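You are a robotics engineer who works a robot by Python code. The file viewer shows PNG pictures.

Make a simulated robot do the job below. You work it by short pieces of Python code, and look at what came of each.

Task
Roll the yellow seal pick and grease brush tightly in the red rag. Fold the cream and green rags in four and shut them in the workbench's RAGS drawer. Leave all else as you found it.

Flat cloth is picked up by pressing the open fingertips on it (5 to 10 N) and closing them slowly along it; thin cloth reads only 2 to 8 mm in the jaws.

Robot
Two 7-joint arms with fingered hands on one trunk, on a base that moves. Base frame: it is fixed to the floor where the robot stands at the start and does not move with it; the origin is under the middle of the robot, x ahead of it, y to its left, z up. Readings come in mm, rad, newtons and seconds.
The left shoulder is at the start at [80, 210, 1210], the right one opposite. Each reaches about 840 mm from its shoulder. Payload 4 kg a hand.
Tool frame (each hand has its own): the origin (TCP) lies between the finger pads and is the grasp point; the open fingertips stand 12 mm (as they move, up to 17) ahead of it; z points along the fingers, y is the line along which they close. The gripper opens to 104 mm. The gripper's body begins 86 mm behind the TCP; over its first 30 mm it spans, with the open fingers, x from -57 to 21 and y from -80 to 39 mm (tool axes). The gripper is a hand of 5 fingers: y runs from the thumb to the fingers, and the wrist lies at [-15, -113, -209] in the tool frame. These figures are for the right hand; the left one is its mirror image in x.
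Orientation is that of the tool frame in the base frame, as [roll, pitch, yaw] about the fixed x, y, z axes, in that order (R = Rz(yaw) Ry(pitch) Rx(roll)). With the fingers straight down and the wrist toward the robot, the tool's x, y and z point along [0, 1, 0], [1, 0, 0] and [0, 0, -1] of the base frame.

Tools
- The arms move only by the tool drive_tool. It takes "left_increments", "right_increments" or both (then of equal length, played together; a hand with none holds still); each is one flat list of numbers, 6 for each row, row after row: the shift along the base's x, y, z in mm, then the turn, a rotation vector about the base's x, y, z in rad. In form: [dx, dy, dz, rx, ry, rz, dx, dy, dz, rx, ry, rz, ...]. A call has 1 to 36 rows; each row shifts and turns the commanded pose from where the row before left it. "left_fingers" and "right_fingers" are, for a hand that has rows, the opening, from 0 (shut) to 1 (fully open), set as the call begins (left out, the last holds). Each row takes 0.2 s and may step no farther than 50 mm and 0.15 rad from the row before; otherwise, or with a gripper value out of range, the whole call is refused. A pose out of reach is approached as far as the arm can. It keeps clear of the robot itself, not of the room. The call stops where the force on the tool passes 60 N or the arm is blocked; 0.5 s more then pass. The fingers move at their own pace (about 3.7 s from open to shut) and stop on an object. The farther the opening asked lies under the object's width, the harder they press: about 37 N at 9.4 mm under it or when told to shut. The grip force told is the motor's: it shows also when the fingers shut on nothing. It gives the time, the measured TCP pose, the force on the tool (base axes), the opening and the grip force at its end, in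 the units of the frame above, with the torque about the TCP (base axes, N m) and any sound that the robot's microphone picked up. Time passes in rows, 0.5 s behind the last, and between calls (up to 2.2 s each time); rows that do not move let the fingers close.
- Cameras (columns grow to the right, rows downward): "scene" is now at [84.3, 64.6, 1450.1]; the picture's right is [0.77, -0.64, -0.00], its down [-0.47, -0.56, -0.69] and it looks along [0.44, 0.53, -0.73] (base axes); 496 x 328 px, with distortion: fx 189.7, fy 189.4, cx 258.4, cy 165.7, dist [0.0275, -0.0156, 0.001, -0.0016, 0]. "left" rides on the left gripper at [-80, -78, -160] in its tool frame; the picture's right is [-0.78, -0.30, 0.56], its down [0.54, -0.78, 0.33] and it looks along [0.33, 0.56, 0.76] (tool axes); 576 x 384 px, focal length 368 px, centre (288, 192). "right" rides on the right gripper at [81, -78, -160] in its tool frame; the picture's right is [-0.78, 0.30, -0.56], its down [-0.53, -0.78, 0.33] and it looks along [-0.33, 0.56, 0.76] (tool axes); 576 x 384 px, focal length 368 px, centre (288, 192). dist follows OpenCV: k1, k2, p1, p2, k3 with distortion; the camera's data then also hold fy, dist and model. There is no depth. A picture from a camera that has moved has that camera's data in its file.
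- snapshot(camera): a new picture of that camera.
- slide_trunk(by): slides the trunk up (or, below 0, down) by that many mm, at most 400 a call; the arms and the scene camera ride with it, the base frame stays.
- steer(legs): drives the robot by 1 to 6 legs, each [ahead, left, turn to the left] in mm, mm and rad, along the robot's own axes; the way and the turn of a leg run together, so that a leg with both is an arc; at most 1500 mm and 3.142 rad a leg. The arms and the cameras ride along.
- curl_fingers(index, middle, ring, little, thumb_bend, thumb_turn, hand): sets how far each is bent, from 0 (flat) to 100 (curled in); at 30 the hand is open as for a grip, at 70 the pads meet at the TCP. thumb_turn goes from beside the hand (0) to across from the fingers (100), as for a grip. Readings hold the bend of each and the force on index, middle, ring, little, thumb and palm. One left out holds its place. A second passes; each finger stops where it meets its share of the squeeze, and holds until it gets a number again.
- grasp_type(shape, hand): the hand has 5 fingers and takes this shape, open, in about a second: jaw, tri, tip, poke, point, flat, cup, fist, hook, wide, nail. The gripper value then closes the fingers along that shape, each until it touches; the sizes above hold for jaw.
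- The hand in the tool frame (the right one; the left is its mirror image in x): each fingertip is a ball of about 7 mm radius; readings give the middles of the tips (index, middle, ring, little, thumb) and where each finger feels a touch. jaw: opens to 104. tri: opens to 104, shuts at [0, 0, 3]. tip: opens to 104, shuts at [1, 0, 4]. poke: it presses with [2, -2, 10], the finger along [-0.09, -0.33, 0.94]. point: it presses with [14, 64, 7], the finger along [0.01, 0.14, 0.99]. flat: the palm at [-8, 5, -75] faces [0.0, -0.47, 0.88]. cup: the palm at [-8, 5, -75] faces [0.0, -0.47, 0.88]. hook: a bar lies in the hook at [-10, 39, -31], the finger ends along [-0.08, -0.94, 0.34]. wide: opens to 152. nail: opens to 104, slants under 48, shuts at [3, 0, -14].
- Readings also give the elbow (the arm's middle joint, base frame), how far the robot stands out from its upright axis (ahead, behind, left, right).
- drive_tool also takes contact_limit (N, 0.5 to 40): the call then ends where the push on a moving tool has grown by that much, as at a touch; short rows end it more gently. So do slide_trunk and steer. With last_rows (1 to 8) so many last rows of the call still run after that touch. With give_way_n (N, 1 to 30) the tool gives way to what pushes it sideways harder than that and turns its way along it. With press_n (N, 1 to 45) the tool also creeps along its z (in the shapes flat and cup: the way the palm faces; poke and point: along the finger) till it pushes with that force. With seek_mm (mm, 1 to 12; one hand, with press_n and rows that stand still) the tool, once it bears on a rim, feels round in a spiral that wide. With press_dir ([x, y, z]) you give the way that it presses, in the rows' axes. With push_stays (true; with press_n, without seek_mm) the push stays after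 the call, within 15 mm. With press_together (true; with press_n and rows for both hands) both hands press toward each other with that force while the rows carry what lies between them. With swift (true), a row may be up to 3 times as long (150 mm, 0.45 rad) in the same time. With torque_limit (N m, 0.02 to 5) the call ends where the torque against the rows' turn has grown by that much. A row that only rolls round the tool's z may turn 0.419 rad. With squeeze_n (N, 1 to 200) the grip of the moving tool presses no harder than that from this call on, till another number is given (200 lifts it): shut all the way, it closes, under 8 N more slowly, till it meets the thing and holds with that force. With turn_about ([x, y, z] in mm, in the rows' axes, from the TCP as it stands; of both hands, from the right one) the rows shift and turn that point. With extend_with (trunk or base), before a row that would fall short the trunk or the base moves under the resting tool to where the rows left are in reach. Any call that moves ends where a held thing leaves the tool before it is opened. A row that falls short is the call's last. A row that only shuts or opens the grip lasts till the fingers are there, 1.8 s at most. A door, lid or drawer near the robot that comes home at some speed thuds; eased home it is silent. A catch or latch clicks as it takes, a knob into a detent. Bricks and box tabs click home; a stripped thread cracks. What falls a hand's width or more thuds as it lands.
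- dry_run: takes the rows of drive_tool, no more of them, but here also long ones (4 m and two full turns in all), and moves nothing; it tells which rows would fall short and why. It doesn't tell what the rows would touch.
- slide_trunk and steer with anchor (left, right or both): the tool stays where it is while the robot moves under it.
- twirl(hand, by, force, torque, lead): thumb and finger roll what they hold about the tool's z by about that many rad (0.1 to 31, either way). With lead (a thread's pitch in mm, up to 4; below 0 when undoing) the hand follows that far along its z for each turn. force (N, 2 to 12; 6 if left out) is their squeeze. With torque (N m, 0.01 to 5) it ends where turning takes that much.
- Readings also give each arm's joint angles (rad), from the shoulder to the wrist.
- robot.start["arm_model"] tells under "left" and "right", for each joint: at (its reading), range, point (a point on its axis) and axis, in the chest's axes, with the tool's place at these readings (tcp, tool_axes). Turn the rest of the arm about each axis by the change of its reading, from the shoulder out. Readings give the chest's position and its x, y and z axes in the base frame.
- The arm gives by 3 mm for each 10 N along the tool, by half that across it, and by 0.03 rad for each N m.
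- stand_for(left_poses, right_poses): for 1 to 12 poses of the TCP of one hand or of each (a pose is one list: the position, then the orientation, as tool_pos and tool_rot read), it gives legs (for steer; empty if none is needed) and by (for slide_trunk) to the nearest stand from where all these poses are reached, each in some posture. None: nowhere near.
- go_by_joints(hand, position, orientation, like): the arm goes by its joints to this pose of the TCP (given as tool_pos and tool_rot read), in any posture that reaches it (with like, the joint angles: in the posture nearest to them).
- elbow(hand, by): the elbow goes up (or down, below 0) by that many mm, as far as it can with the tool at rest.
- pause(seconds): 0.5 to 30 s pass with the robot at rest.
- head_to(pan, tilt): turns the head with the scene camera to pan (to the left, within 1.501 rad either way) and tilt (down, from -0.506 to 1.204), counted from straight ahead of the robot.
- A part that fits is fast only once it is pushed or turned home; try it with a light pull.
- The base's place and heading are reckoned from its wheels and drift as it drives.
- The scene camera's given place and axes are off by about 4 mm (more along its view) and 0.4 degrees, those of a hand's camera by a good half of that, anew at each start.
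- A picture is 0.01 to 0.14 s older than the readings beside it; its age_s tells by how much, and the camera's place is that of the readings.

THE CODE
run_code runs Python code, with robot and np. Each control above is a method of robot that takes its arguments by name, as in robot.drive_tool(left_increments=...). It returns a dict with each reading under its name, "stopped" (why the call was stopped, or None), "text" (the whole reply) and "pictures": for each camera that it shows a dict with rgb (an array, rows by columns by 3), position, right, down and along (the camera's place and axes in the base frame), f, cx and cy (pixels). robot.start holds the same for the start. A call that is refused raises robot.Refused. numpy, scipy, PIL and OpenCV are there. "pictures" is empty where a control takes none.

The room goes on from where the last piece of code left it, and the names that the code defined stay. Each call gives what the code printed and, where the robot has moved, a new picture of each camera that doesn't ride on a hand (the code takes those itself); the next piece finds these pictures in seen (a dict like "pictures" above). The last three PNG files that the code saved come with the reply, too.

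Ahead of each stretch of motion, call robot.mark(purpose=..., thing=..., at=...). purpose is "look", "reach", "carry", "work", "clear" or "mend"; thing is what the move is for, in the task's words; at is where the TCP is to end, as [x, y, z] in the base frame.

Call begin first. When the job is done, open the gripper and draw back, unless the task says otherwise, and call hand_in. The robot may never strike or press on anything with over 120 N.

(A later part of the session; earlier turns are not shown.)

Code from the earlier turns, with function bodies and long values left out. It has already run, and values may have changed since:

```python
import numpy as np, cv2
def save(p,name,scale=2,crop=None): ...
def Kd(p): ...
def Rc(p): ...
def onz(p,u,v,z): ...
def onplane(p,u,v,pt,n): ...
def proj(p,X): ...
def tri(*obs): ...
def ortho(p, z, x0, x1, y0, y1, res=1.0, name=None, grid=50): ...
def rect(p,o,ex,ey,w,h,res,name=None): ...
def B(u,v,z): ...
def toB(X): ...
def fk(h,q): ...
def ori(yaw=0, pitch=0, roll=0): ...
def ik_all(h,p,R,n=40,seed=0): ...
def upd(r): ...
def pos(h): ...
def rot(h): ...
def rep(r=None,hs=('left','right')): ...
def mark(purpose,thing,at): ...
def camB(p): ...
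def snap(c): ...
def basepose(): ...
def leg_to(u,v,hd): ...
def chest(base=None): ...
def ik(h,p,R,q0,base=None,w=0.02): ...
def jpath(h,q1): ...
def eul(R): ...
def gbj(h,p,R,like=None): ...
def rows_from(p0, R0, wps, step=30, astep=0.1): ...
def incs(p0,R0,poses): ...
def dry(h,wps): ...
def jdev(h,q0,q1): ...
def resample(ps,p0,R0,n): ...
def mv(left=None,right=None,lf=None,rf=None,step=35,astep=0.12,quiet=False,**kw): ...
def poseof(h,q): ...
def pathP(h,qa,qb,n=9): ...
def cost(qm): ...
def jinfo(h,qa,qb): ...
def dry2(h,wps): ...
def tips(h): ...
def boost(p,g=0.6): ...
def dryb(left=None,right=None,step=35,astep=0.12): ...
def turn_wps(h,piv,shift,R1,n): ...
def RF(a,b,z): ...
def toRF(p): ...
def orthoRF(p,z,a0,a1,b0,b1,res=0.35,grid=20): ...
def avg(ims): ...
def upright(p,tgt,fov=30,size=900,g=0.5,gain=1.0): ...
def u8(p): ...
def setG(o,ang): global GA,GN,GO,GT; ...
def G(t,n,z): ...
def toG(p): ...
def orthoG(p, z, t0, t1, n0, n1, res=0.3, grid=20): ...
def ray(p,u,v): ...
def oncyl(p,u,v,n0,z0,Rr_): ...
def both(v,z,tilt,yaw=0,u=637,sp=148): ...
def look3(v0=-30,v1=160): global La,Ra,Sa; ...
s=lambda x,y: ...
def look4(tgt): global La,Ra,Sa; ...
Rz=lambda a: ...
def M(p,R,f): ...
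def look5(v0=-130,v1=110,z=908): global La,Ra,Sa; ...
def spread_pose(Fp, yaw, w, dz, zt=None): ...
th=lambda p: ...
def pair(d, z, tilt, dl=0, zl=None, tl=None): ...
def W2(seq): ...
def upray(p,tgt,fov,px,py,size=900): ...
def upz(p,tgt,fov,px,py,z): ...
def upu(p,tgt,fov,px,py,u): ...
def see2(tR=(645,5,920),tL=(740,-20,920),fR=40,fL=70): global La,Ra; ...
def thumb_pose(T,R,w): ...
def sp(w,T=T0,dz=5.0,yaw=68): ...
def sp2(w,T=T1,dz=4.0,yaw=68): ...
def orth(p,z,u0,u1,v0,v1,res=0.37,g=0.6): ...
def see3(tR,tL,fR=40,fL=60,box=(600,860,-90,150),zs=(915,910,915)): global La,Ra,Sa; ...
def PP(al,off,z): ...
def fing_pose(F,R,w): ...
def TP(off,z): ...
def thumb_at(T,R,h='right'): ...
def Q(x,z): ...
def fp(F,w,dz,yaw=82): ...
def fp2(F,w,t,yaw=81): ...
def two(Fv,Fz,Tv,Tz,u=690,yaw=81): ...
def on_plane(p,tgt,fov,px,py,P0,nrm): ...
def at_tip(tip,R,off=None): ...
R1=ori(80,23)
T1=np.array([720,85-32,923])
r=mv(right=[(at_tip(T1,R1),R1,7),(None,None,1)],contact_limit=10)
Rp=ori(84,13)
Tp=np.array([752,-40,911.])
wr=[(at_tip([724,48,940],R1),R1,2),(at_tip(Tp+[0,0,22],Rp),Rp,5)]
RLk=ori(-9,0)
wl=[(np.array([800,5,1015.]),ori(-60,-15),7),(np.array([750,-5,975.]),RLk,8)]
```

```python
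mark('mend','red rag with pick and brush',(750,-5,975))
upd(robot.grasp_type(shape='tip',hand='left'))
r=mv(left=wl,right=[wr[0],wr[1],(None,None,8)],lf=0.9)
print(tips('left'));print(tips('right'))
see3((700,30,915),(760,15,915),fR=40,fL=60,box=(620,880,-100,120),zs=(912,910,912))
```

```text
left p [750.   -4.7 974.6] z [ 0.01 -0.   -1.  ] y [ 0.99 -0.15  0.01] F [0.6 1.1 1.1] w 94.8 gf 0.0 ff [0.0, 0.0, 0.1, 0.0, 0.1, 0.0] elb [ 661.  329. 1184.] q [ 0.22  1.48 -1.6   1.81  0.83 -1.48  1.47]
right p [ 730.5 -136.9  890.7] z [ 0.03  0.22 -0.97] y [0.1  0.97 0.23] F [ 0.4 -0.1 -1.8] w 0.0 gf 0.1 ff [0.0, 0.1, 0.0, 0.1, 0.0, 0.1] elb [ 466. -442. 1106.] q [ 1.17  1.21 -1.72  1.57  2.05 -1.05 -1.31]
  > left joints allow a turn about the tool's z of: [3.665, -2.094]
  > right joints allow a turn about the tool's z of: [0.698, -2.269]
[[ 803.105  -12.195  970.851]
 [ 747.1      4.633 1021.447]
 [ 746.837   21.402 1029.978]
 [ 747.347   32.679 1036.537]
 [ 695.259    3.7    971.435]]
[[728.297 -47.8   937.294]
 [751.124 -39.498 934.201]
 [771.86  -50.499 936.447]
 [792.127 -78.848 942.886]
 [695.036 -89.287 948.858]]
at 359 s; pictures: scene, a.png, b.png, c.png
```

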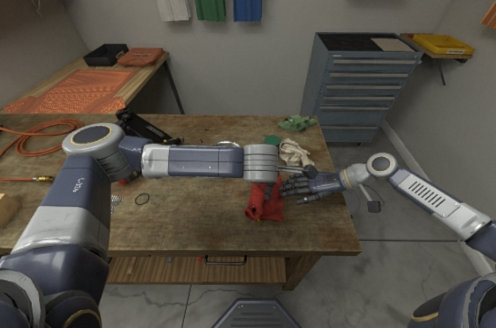

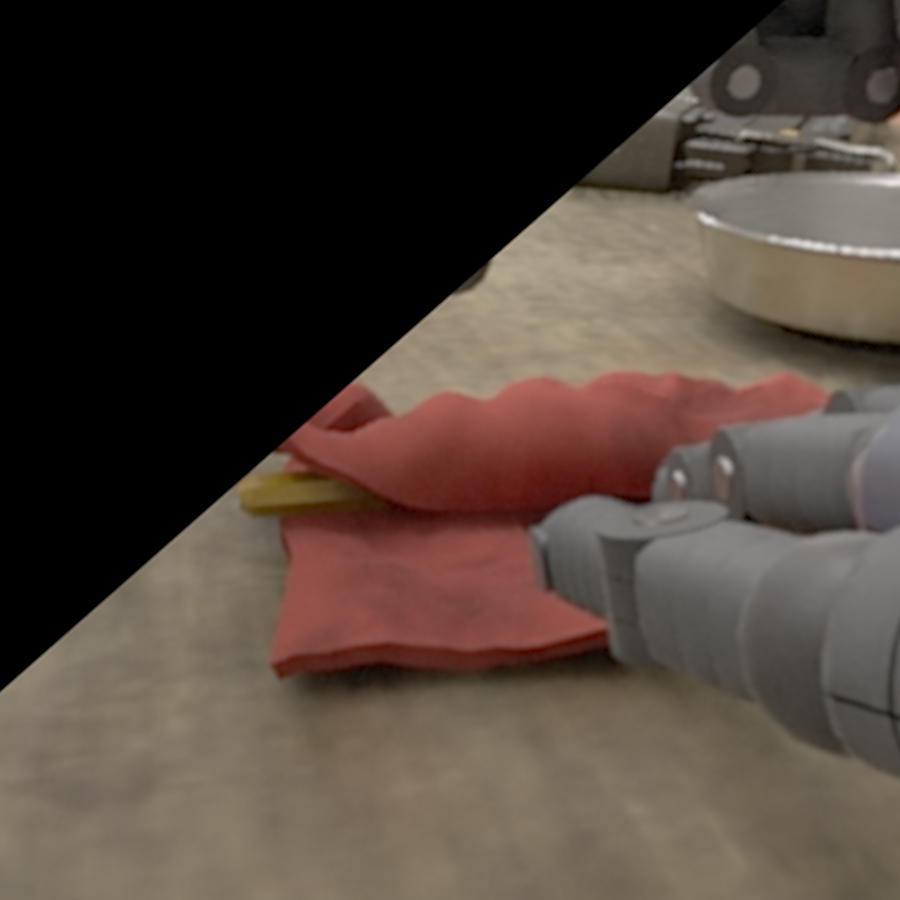

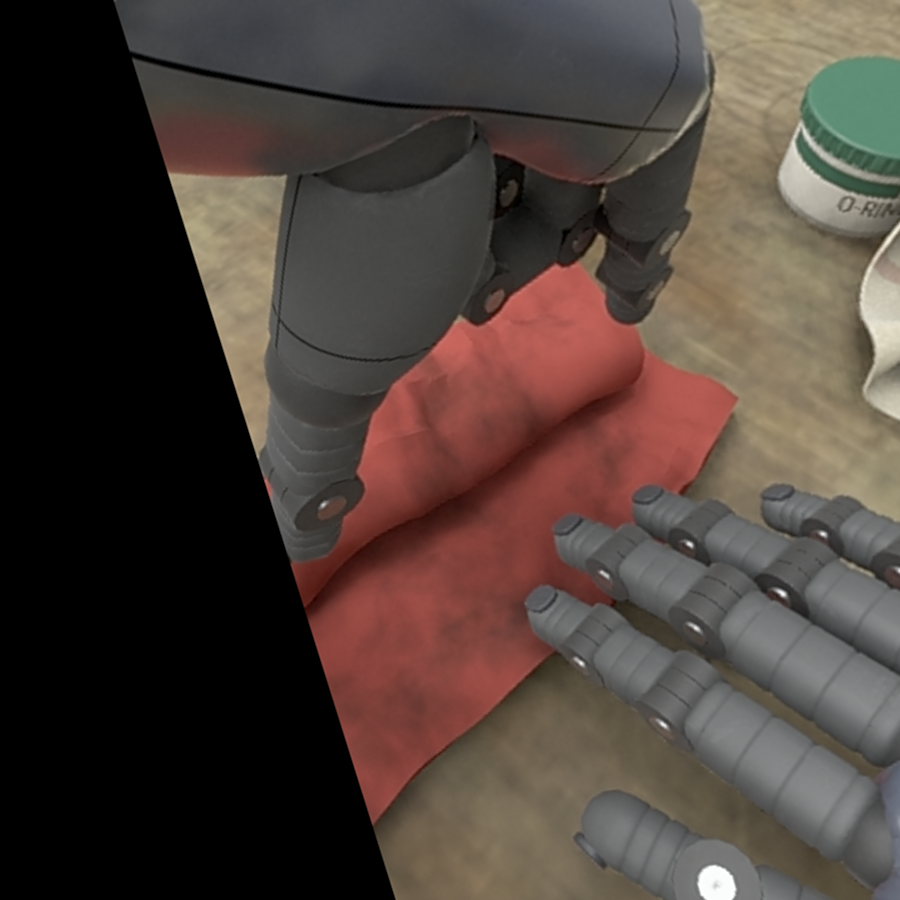

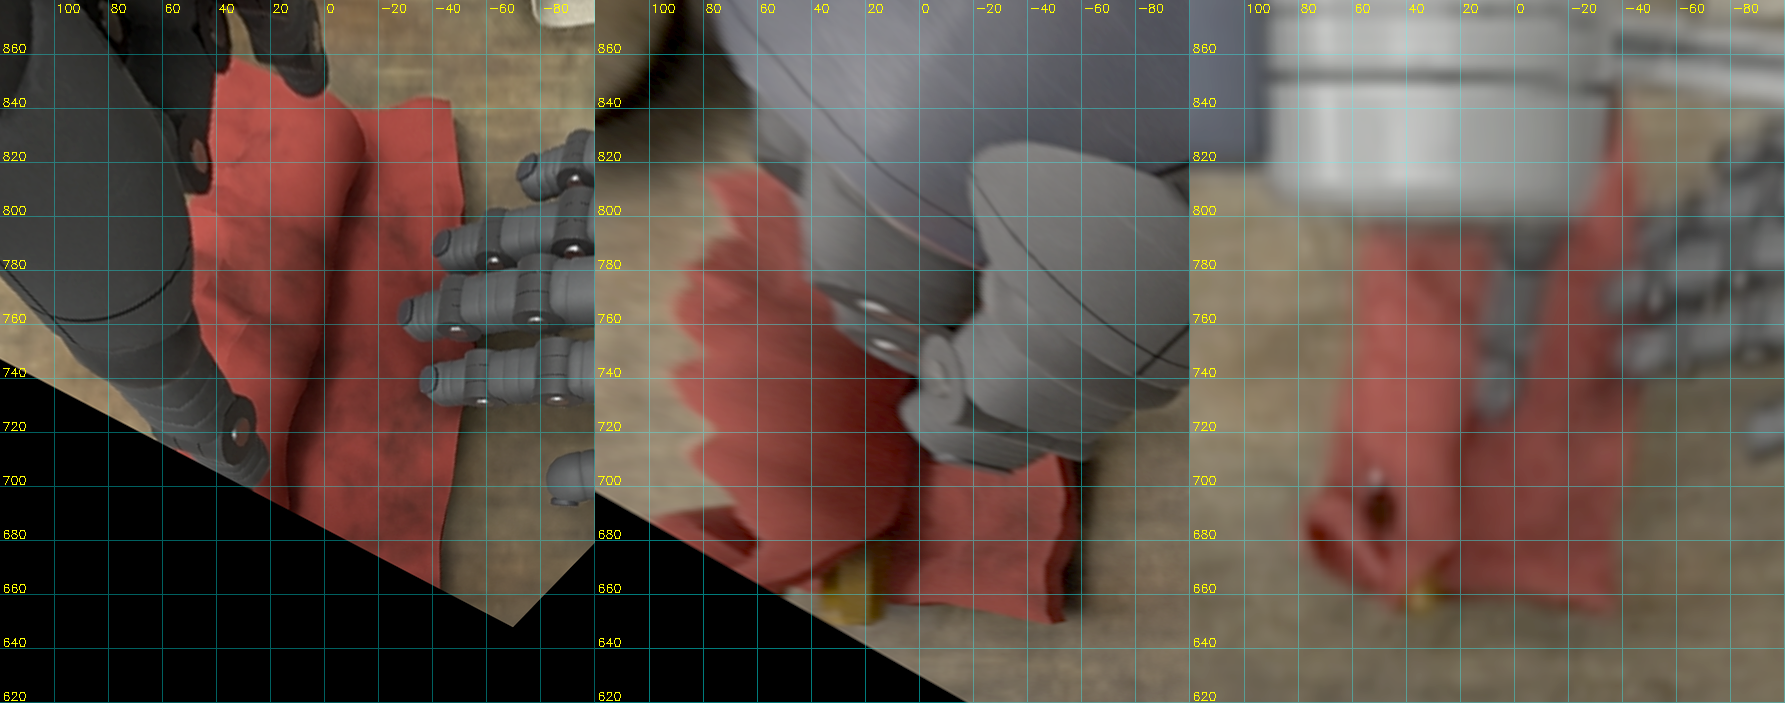

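```python
Tp=np.array([752,-36,911.])
RLk=ori(-11,0)
pl=np.array([753,-11,917.5])
mark('mend','red rag with pick and brush',pl)
r=mv(left=[(pl+[0,-3,25],RLk,3),(pl,RLk,4),(None,None,2)],right=[(at_tip(Tp+[0,0,5],Rp),Rp,3),(at_tip(Tp,Rp),Rp,4),(None,None,2)],contact_limit=9)
print(tips('left')[[0,4]]);print(tips('right'))
see3((700,20,915),(760,15,915),fR=40,fL=60,box=(620,880,-100,120),zs=(912,910,912))
```

```text
left p [753.2 -10.3 917.9] z [-0.    0.01 -1.  ] y [ 0.98 -0.19 -0.01] F [ 0.9  1.4 -1.3] w 94.8 gf 0.2 ff [0.1, 0.0, 0.0, 0.1, 0.0, 0.0] elb [ 659.  323. 1158.] q [ 0.2   1.38 -1.72  1.74  0.71 -1.37  1.48]
right p [ 730.6 -133.3  868.1] z [ 0.02  0.23 -0.97] y [0.1  0.97 0.23] F [-0.4  1.   0.5] w 0.0 gf 0.1 ff [0.0, 0.0, 0.0, 0.0, 0.1, 0.0] elb [ 469. -437. 1095.] q [ 1.16  1.16 -1.76  1.53  2.03 -1.03 -1.36]
  > left joints allow a turn about the tool's z of: [3.665, -2.094]
  > right joints allow a turn about the tool's z of: [0.698, -2.269]
[[805.986 -19.434 913.506]
 [698.697  -0.221 915.409]]
[[727.772 -44.369 914.883]
 [750.538 -35.901 911.789]
 [771.353 -46.761 913.996]
 [791.822 -74.981 920.359]
 [694.812 -86.112 926.386]]
at 362 s; pictures: scene, a.png, b.png, c.png
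```

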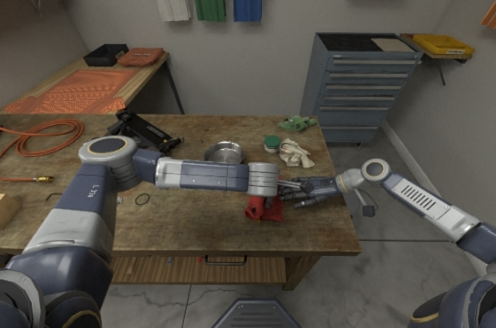

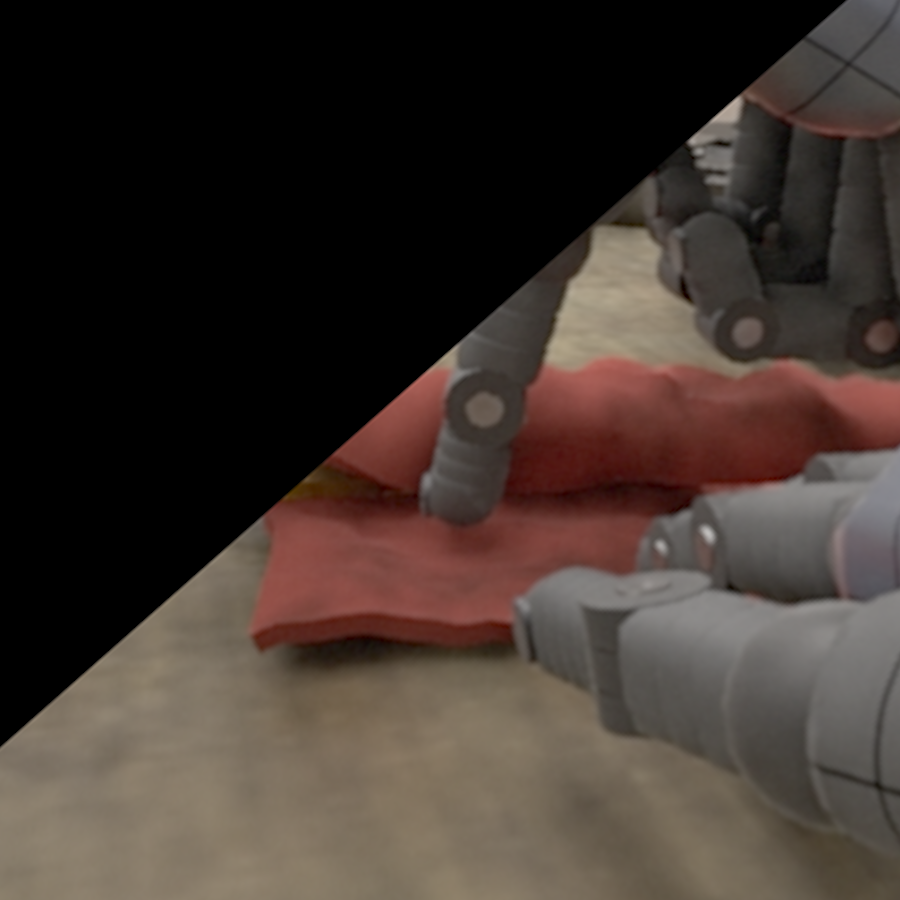

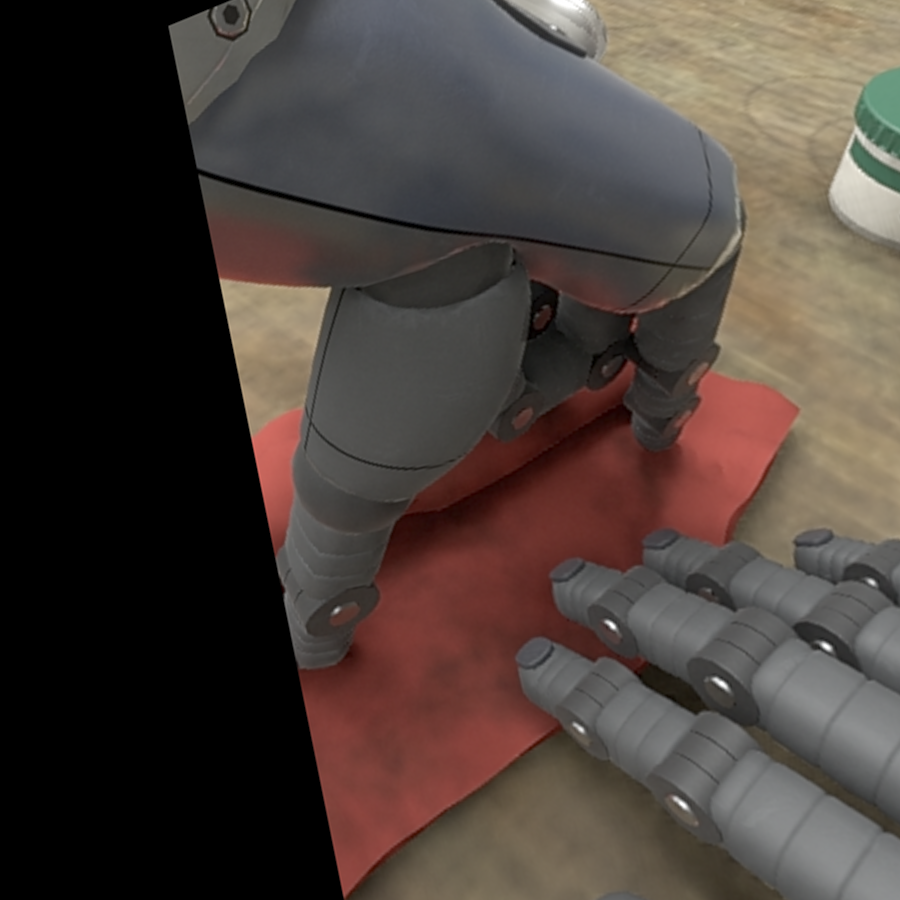

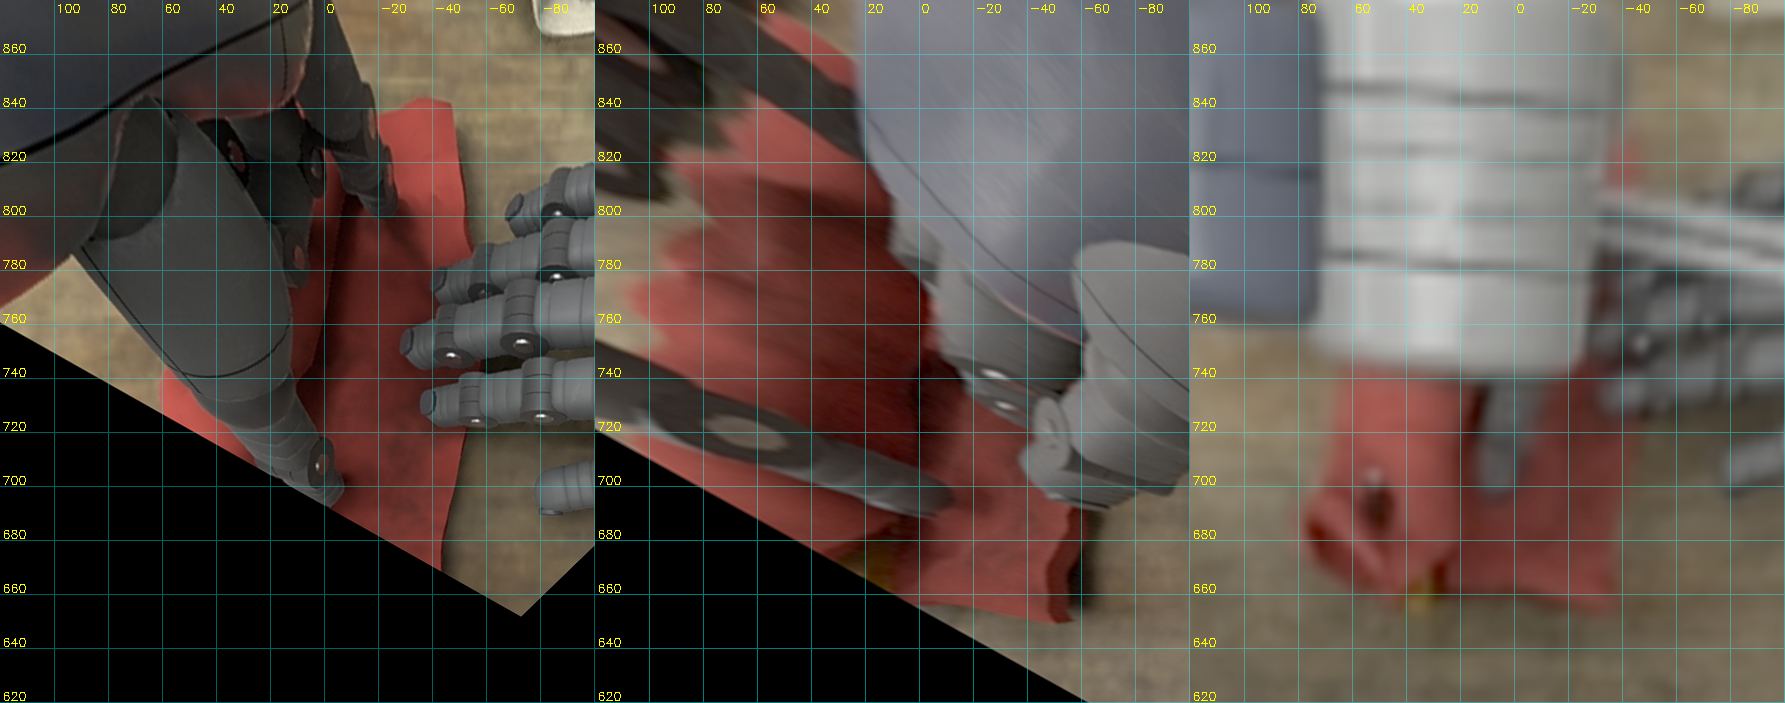

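```python
pr=pos('right')
r=mv(right=[(pr+[0,0,-3],None,2),(None,None,2)],contact_limit=7)
print(tips('right')[:3])
pl2=pl+[2,28,-0.5]
mark('mend','red rag with pick and brush',pl2)
r=mv(left=[(pl2,ori(-10,0),7),(None,None,1)],contact_limit=9)
print(tips('left')[[0,4]]);rep(hs=['right'])
see3((700,30,915),(760,25,915),fR=40,fL=60,box=(620,880,-100,120),zs=(912,910,912))
```

```text
right p [ 730.6 -133.   865.5] z [ 0.03  0.23 -0.97] y [0.1  0.97 0.23] F [-0.3  0.3  2.1] w 0.0 gf 0.0 ff [0.0, 0.1, 0.0, 0.0, 0.1, 0.0] elb [ 468. -436. 1093.] q [ 1.16  1.16 -1.76  1.52  2.03 -1.03 -1.36]
  > right joints allow a turn about the tool's z of: [0.698, -2.269]
[[727.779 -44.193 912.547]
 [749.623 -34.874 911.1  ]
 [771.361 -46.583 911.666]]
left p [754.3  16.5 917.1] z [ 0.  0. -1.] y [ 0.98 -0.18  0.  ] F [0.5 0.7 1.3] w 94.8 gf 0.1 ff [0.1, 0.1, 0.1, 0.0, 0.0, 0.0] elb [ 650.  351. 1158.] q [ 0.3   1.38 -1.74  1.8   0.69 -1.34  1.47]
  > left joints allow a turn about the tool's z of: [3.665, -1.92]
[[807.235   7.762 913.194]
 [699.785  26.129 914.101]]
right p [ 730.6 -132.9  865.8] z [ 0.03  0.23 -0.97] y [0.09 0.97 0.23] F [-0.3  0.9  2.7] w 0.0 gf 0.0 ff [0.0, 0.0, 0.0, 0.1, 0.0, 0.0] elb [ 467. -436. 1093.] q [ 1.16  1.15 -1.76  1.52  2.03 -1.03 -1.37]
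at 365 s; pictures: scene, a.png, b.png, c.png
```

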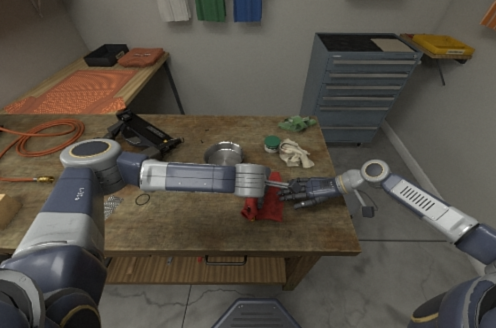

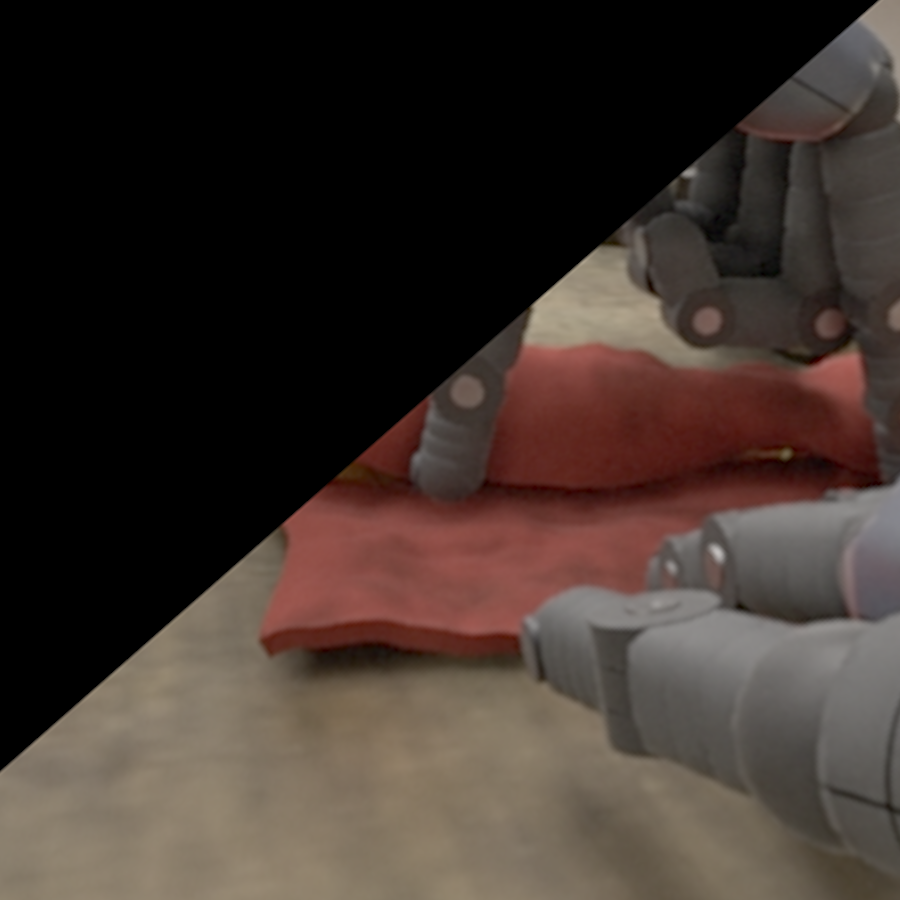

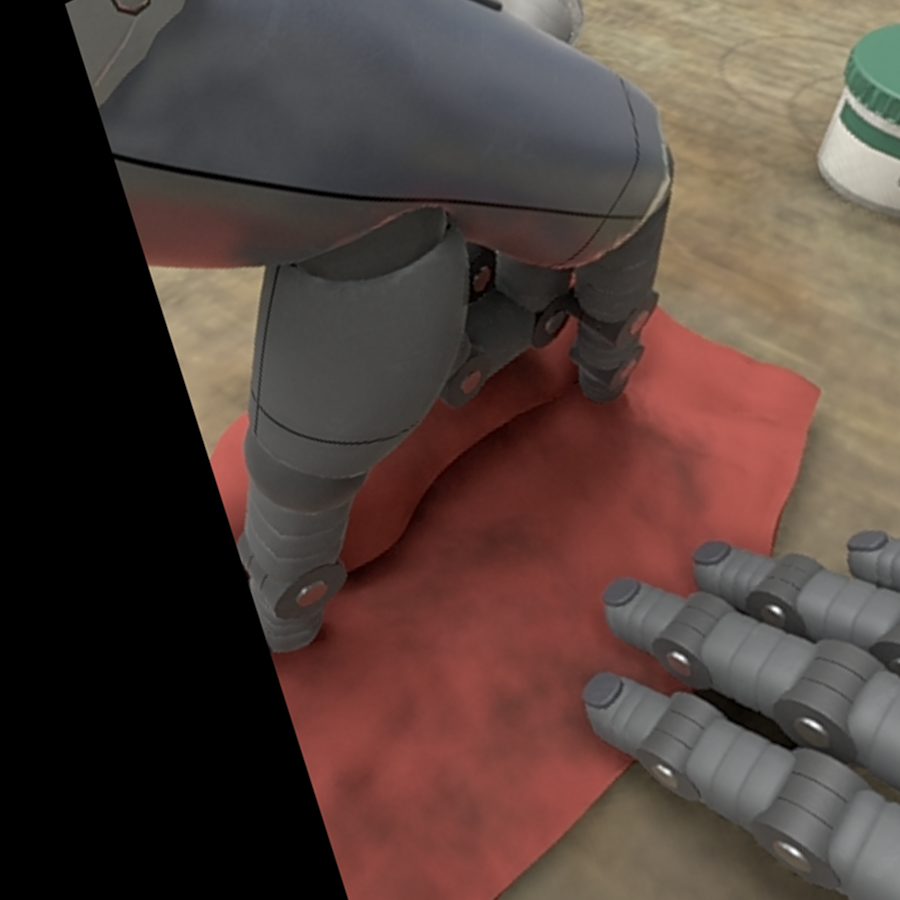

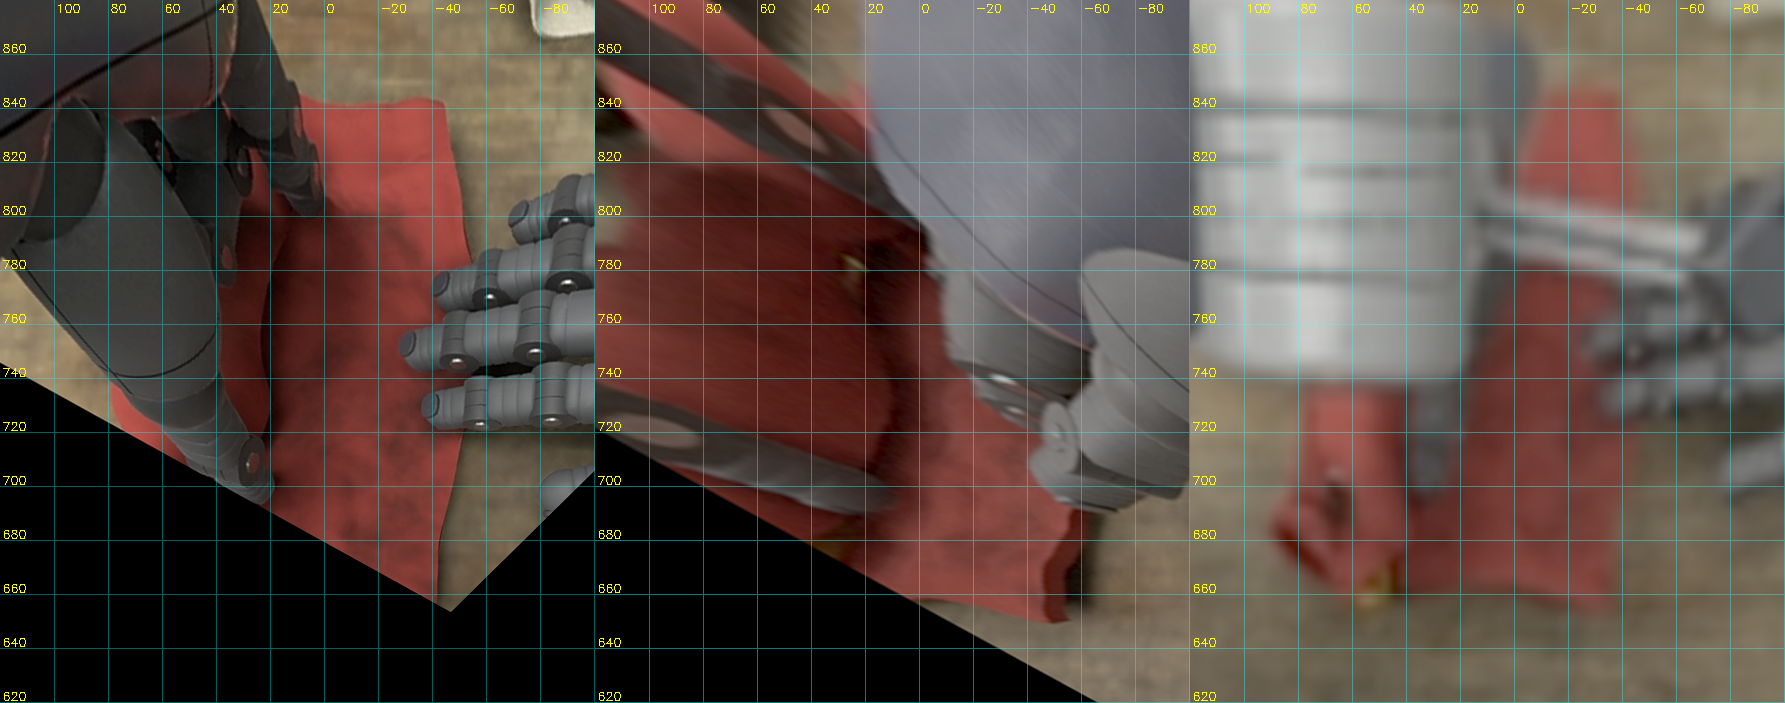

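```python
pl3=pl2+[1,18,0]
mark('mend','red rag with pick and brush',pl3)
r=mv(left=[(pl3,ori(-10,0),5),(None,None,1)],contact_limit=9)
print(tips('left')[[0,4]]);rep(hs=['right'])
see3((715,45,915),(760,35,915),fR=40,fL=60,box=(620,880,-80,140),zs=(912,910,912))
```

```text
left p [756.2  35.4 917.4] z [-0.01  0.   -1.  ] y [ 0.98 -0.18 -0.01] F [-0.8  2.1 -0.8] w 94.8 gf 0.0 ff [0.0, 0.0, 0.1, 0.0, 0.1, 0.1] elb [ 641.  370. 1159.] q [ 0.37  1.38 -1.75  1.83  0.7  -1.32  1.44]
  > left joints allow a turn about the tool's z of: [3.665, -1.92]
[[809.088  26.733 913.   ]
 [701.633  44.993 914.91 ]]
right p [ 730.5 -133.   865.9] z [ 0.03  0.23 -0.97] y [0.1  0.97 0.23] F [-0.2  0.2  3.1] w 0.0 gf 0.1 ff [0.1, 0.1, 0.1, 0.1, 0.1, 0.0] elb [ 467. -436. 1093.] q [ 1.16  1.15 -1.76  1.52  2.03 -1.03 -1.37]
at 367 s; pictures: scene, a.png, b.png, c.png
```

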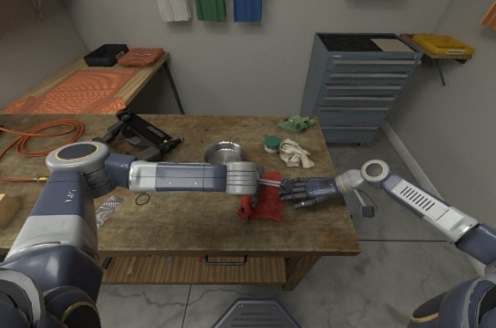

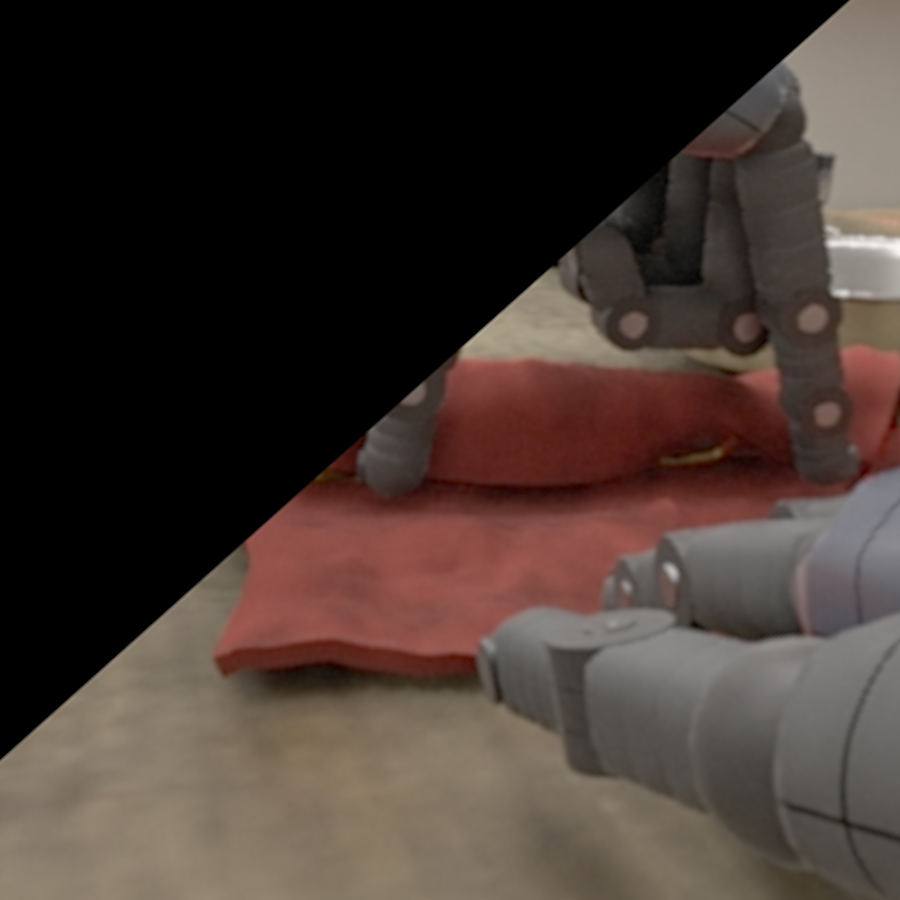

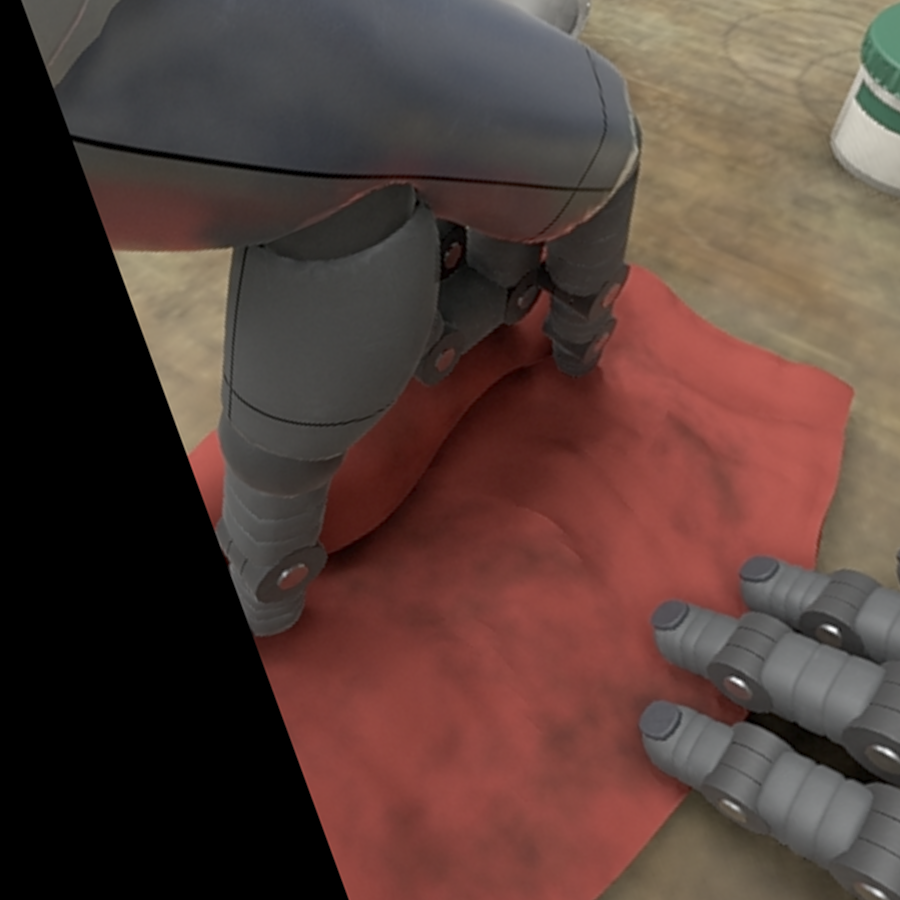

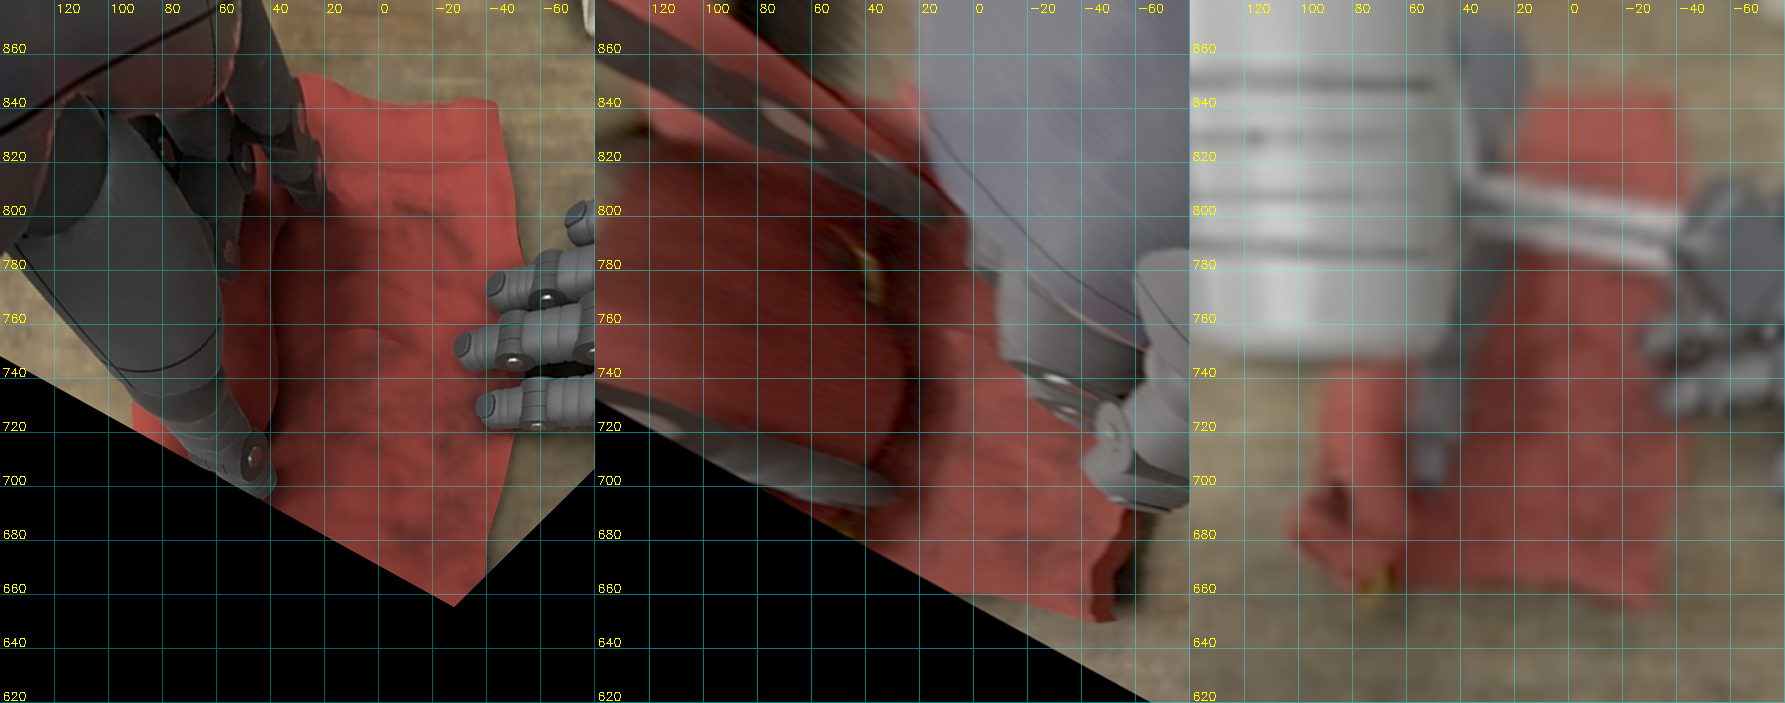

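```python
pl4=pos('left')+[0,0,-5.5]
mark('mend','red rag with pick and brush',pl4)
r=mv(left=[(pl4,ori(-10,-0.5),3)],right=[(pos('right')+[0,0,6],None,3)],contact_limit=9)
print(tips('left')[[0,4]])
Rp=ori(80,12)
Tp=np.array([750,43,913.])
w=[(at_tip([750,15,915],Rp),Rp,3),(at_tip(Tp,Rp),Rp,5),(None,None,1)]
dry('right',w)
mark('mend','red rag with pick and brush',at_tip(Tp,Rp))
r=mv(right=w)
print(tips('right'));rep(hs=['left'])
see3((715,50,915),(760,40,915),fR=40,fL=60,box=(620,880,-80,140),zs=(912,910,912))
```

```text
left p [756.3  34.6 913.6] z [-0. -0. -1.] y [ 0.98 -0.18 -0.  ] F [-0.2  1.7  4.3] w 94.8 gf 0.1 ff [0.0, 0.1, 0.0, 0.1, 0.0, 0.0] elb [ 641.  370. 1156.] q [ 0.37  1.37 -1.75  1.83  0.69 -1.32  1.44]
right p [ 729.9 -132.1  871.3] z [ 0.02  0.23 -0.97] y [0.09 0.97 0.23] F [-0.5  0.1 -0.7] w 0.0 gf 0.2 ff [0.0, 0.1, 0.0, 0.0, 0.0, 0.1] elb [ 469. -437. 1097.] q [ 1.16  1.16 -1.75  1.53  2.03 -1.03 -1.35]
  > left joints allow a turn about the tool's z of: [3.665, -1.92]
  > right joints allow a turn about the tool's z of: [0.698, -2.269]
[[809.197  25.923 909.306]
 [701.738  44.187 910.999]]
9 every row is in reach
right fingertips at the last pose, as now bent (base frame): [[658.0, 312.0, 916.0], [677.0, 325.0, 909.0], [700.0, 323.0, 915.0], [728.0, 304.0, 922.0], [639.0, 263.0, 930.0]]
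right p [722.7 -53.4 872. ] z [ 0.03  0.2  -0.98] y [0.18 0.96 0.2 ] F [ 0.9 -2.1  0.9] w 0.0 gf 0.0 ff [0.1, 0.1, 0.0, 0.1, 0.1, 0.0] elb [ 507. -424. 1106.] q [ 1.01  1.2  -1.83  1.68  1.86 -0.76 -0.99]
  > right joints allow a turn about the tool's z of: [0.349, -2.618]
[[727.495  36.609 916.531]
 [750.829  43.037 914.462]
 [770.73   30.673 915.375]
 [788.913   1.054 922.297]
 [691.383  -2.032 929.338]]
left p [756.8  35.  915. ] z [-0. -0. -1.] y [ 0.98 -0.18 -0.  ] F [0.1 3.1 6. ] w 89.6 gf 3.2 ff [0.0, 0.0, 0.0, 0.0, 0.0, 0.1] elb [ 641.  370. 1156.] q [ 0.37  1.37 -1.75  1.83  0.69 -1.32  1.44]
at 370 s; pictures: scene, a.png, b.png, c.png
```

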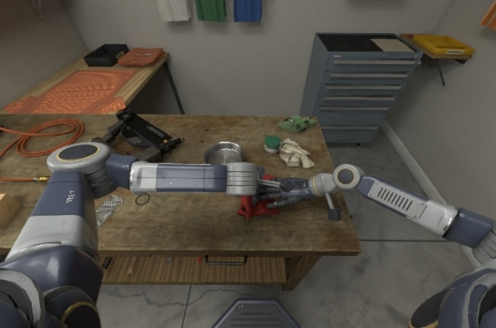

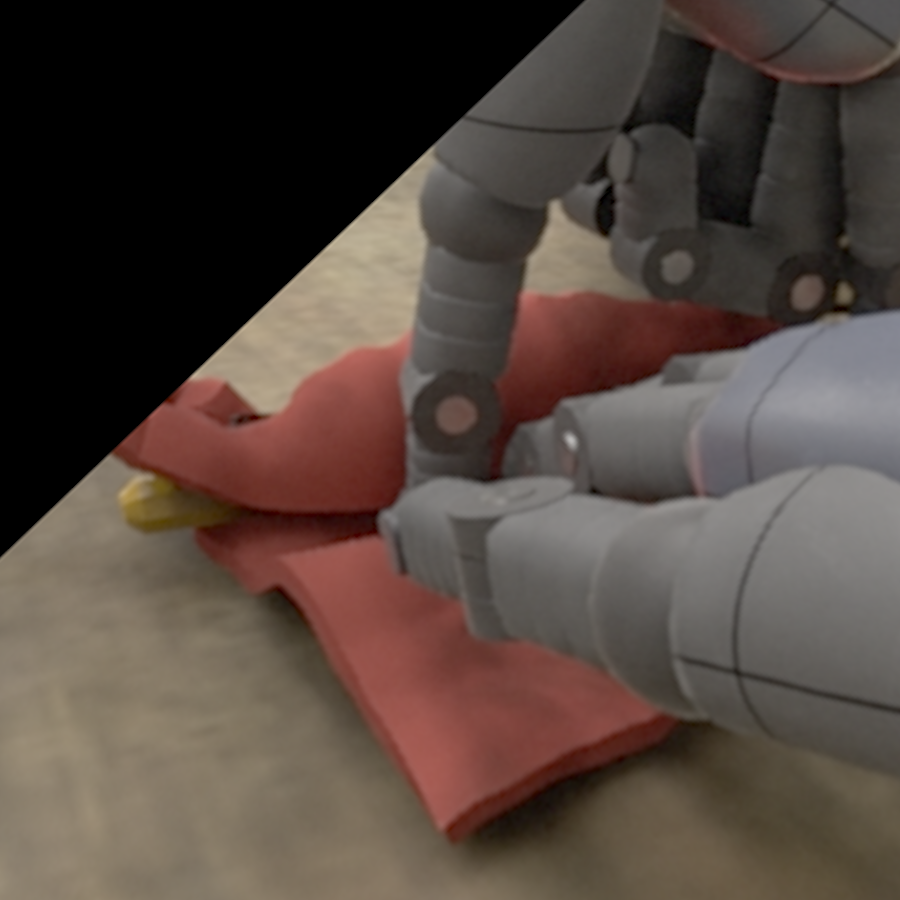

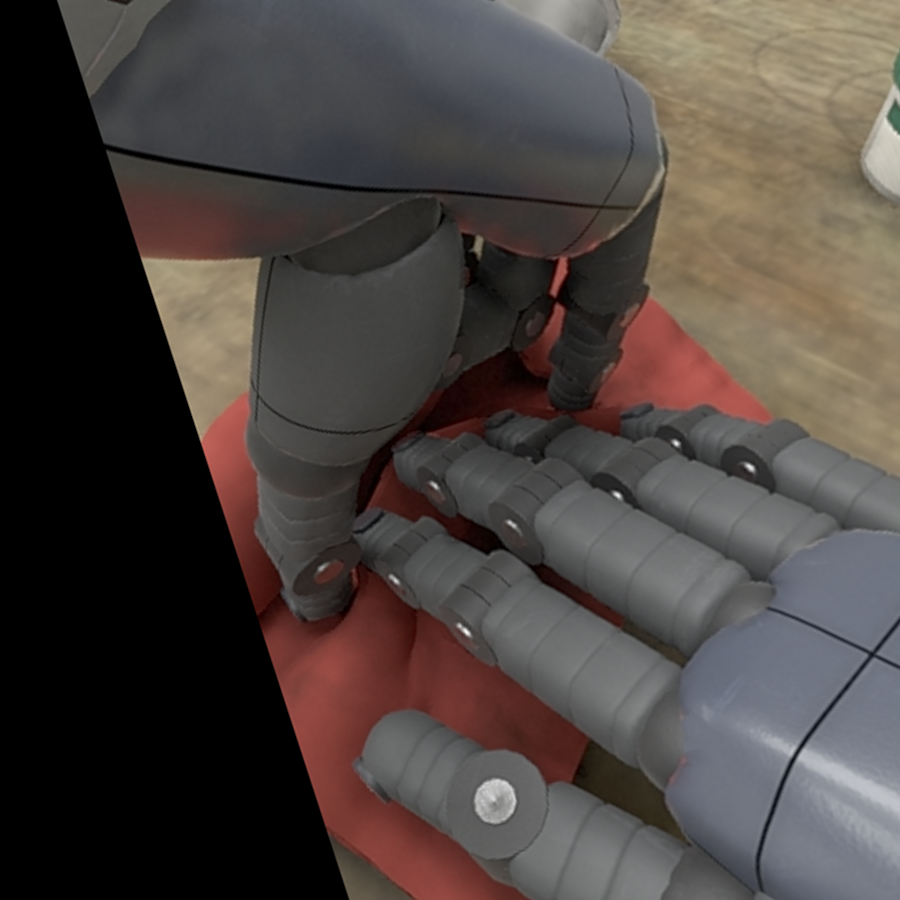

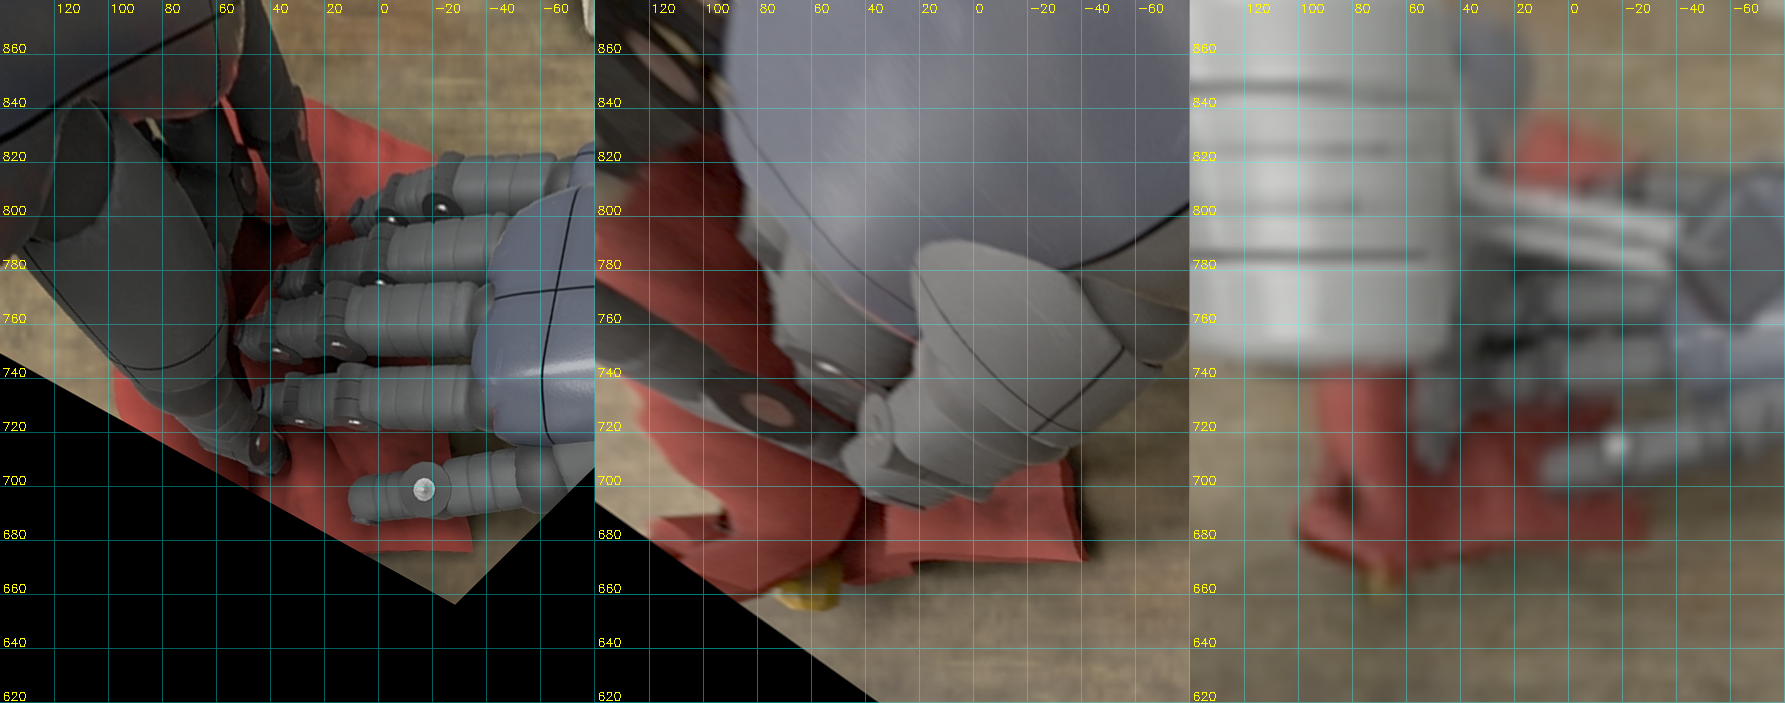

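```python
w=[(at_tip([750,41,911],Rp),Rp,2),(at_tip([750,-12,910.5],Rp),Rp,8),(None,None,1)]
mark('mend','red rag with pick and brush',w[1][0])
r=mv(right=w,contact_limit=10)
print(tips('right'));rep(hs=['left']);print(tips('left')[[0,4]])
see3((715,50,915),(760,40,915),fR=40,fL=60,box=(620,880,-80,140),zs=(912,910,912))
```

```text
right p [ 721.3 -107.6  869.3] z [ 0.04  0.2  -0.98] y [0.17 0.96 0.21] F [1.1 0.5 1.9] w 0.0 gf 0.1 ff [0.1, 0.0, 0.0, 0.1, 0.1, 0.0] elb [ 469. -439. 1101.] q [ 1.16  1.18 -1.81  1.64  1.94 -0.89 -1.18]
  > right joints allow a turn about the tool's z of: [0.524, -2.443]
[[724.293 -17.285 913.248]
 [749.323 -11.185 911.424]
 [768.412 -23.326 913.323]
 [786.784 -52.826 920.255]
 [689.237 -56.718 926.621]]
left p [756.6  34.7 914.2] z [-0. -0. -1.] y [ 0.98 -0.18 -0.  ] F [-1.2  0.1  4.6] w 88.6 gf 0.7 ff [0.0, 0.0, 0.1, 0.1, 0.0, 0.0] elb [ 641.  370. 1156.] q [ 0.37  1.37 -1.75  1.83  0.69 -1.32  1.44]
[[804.071  26.541 909.322]
 [708.873  44.633 910.475]]
at 373 s; pictures: scene, a.png, b.png, c.png
```

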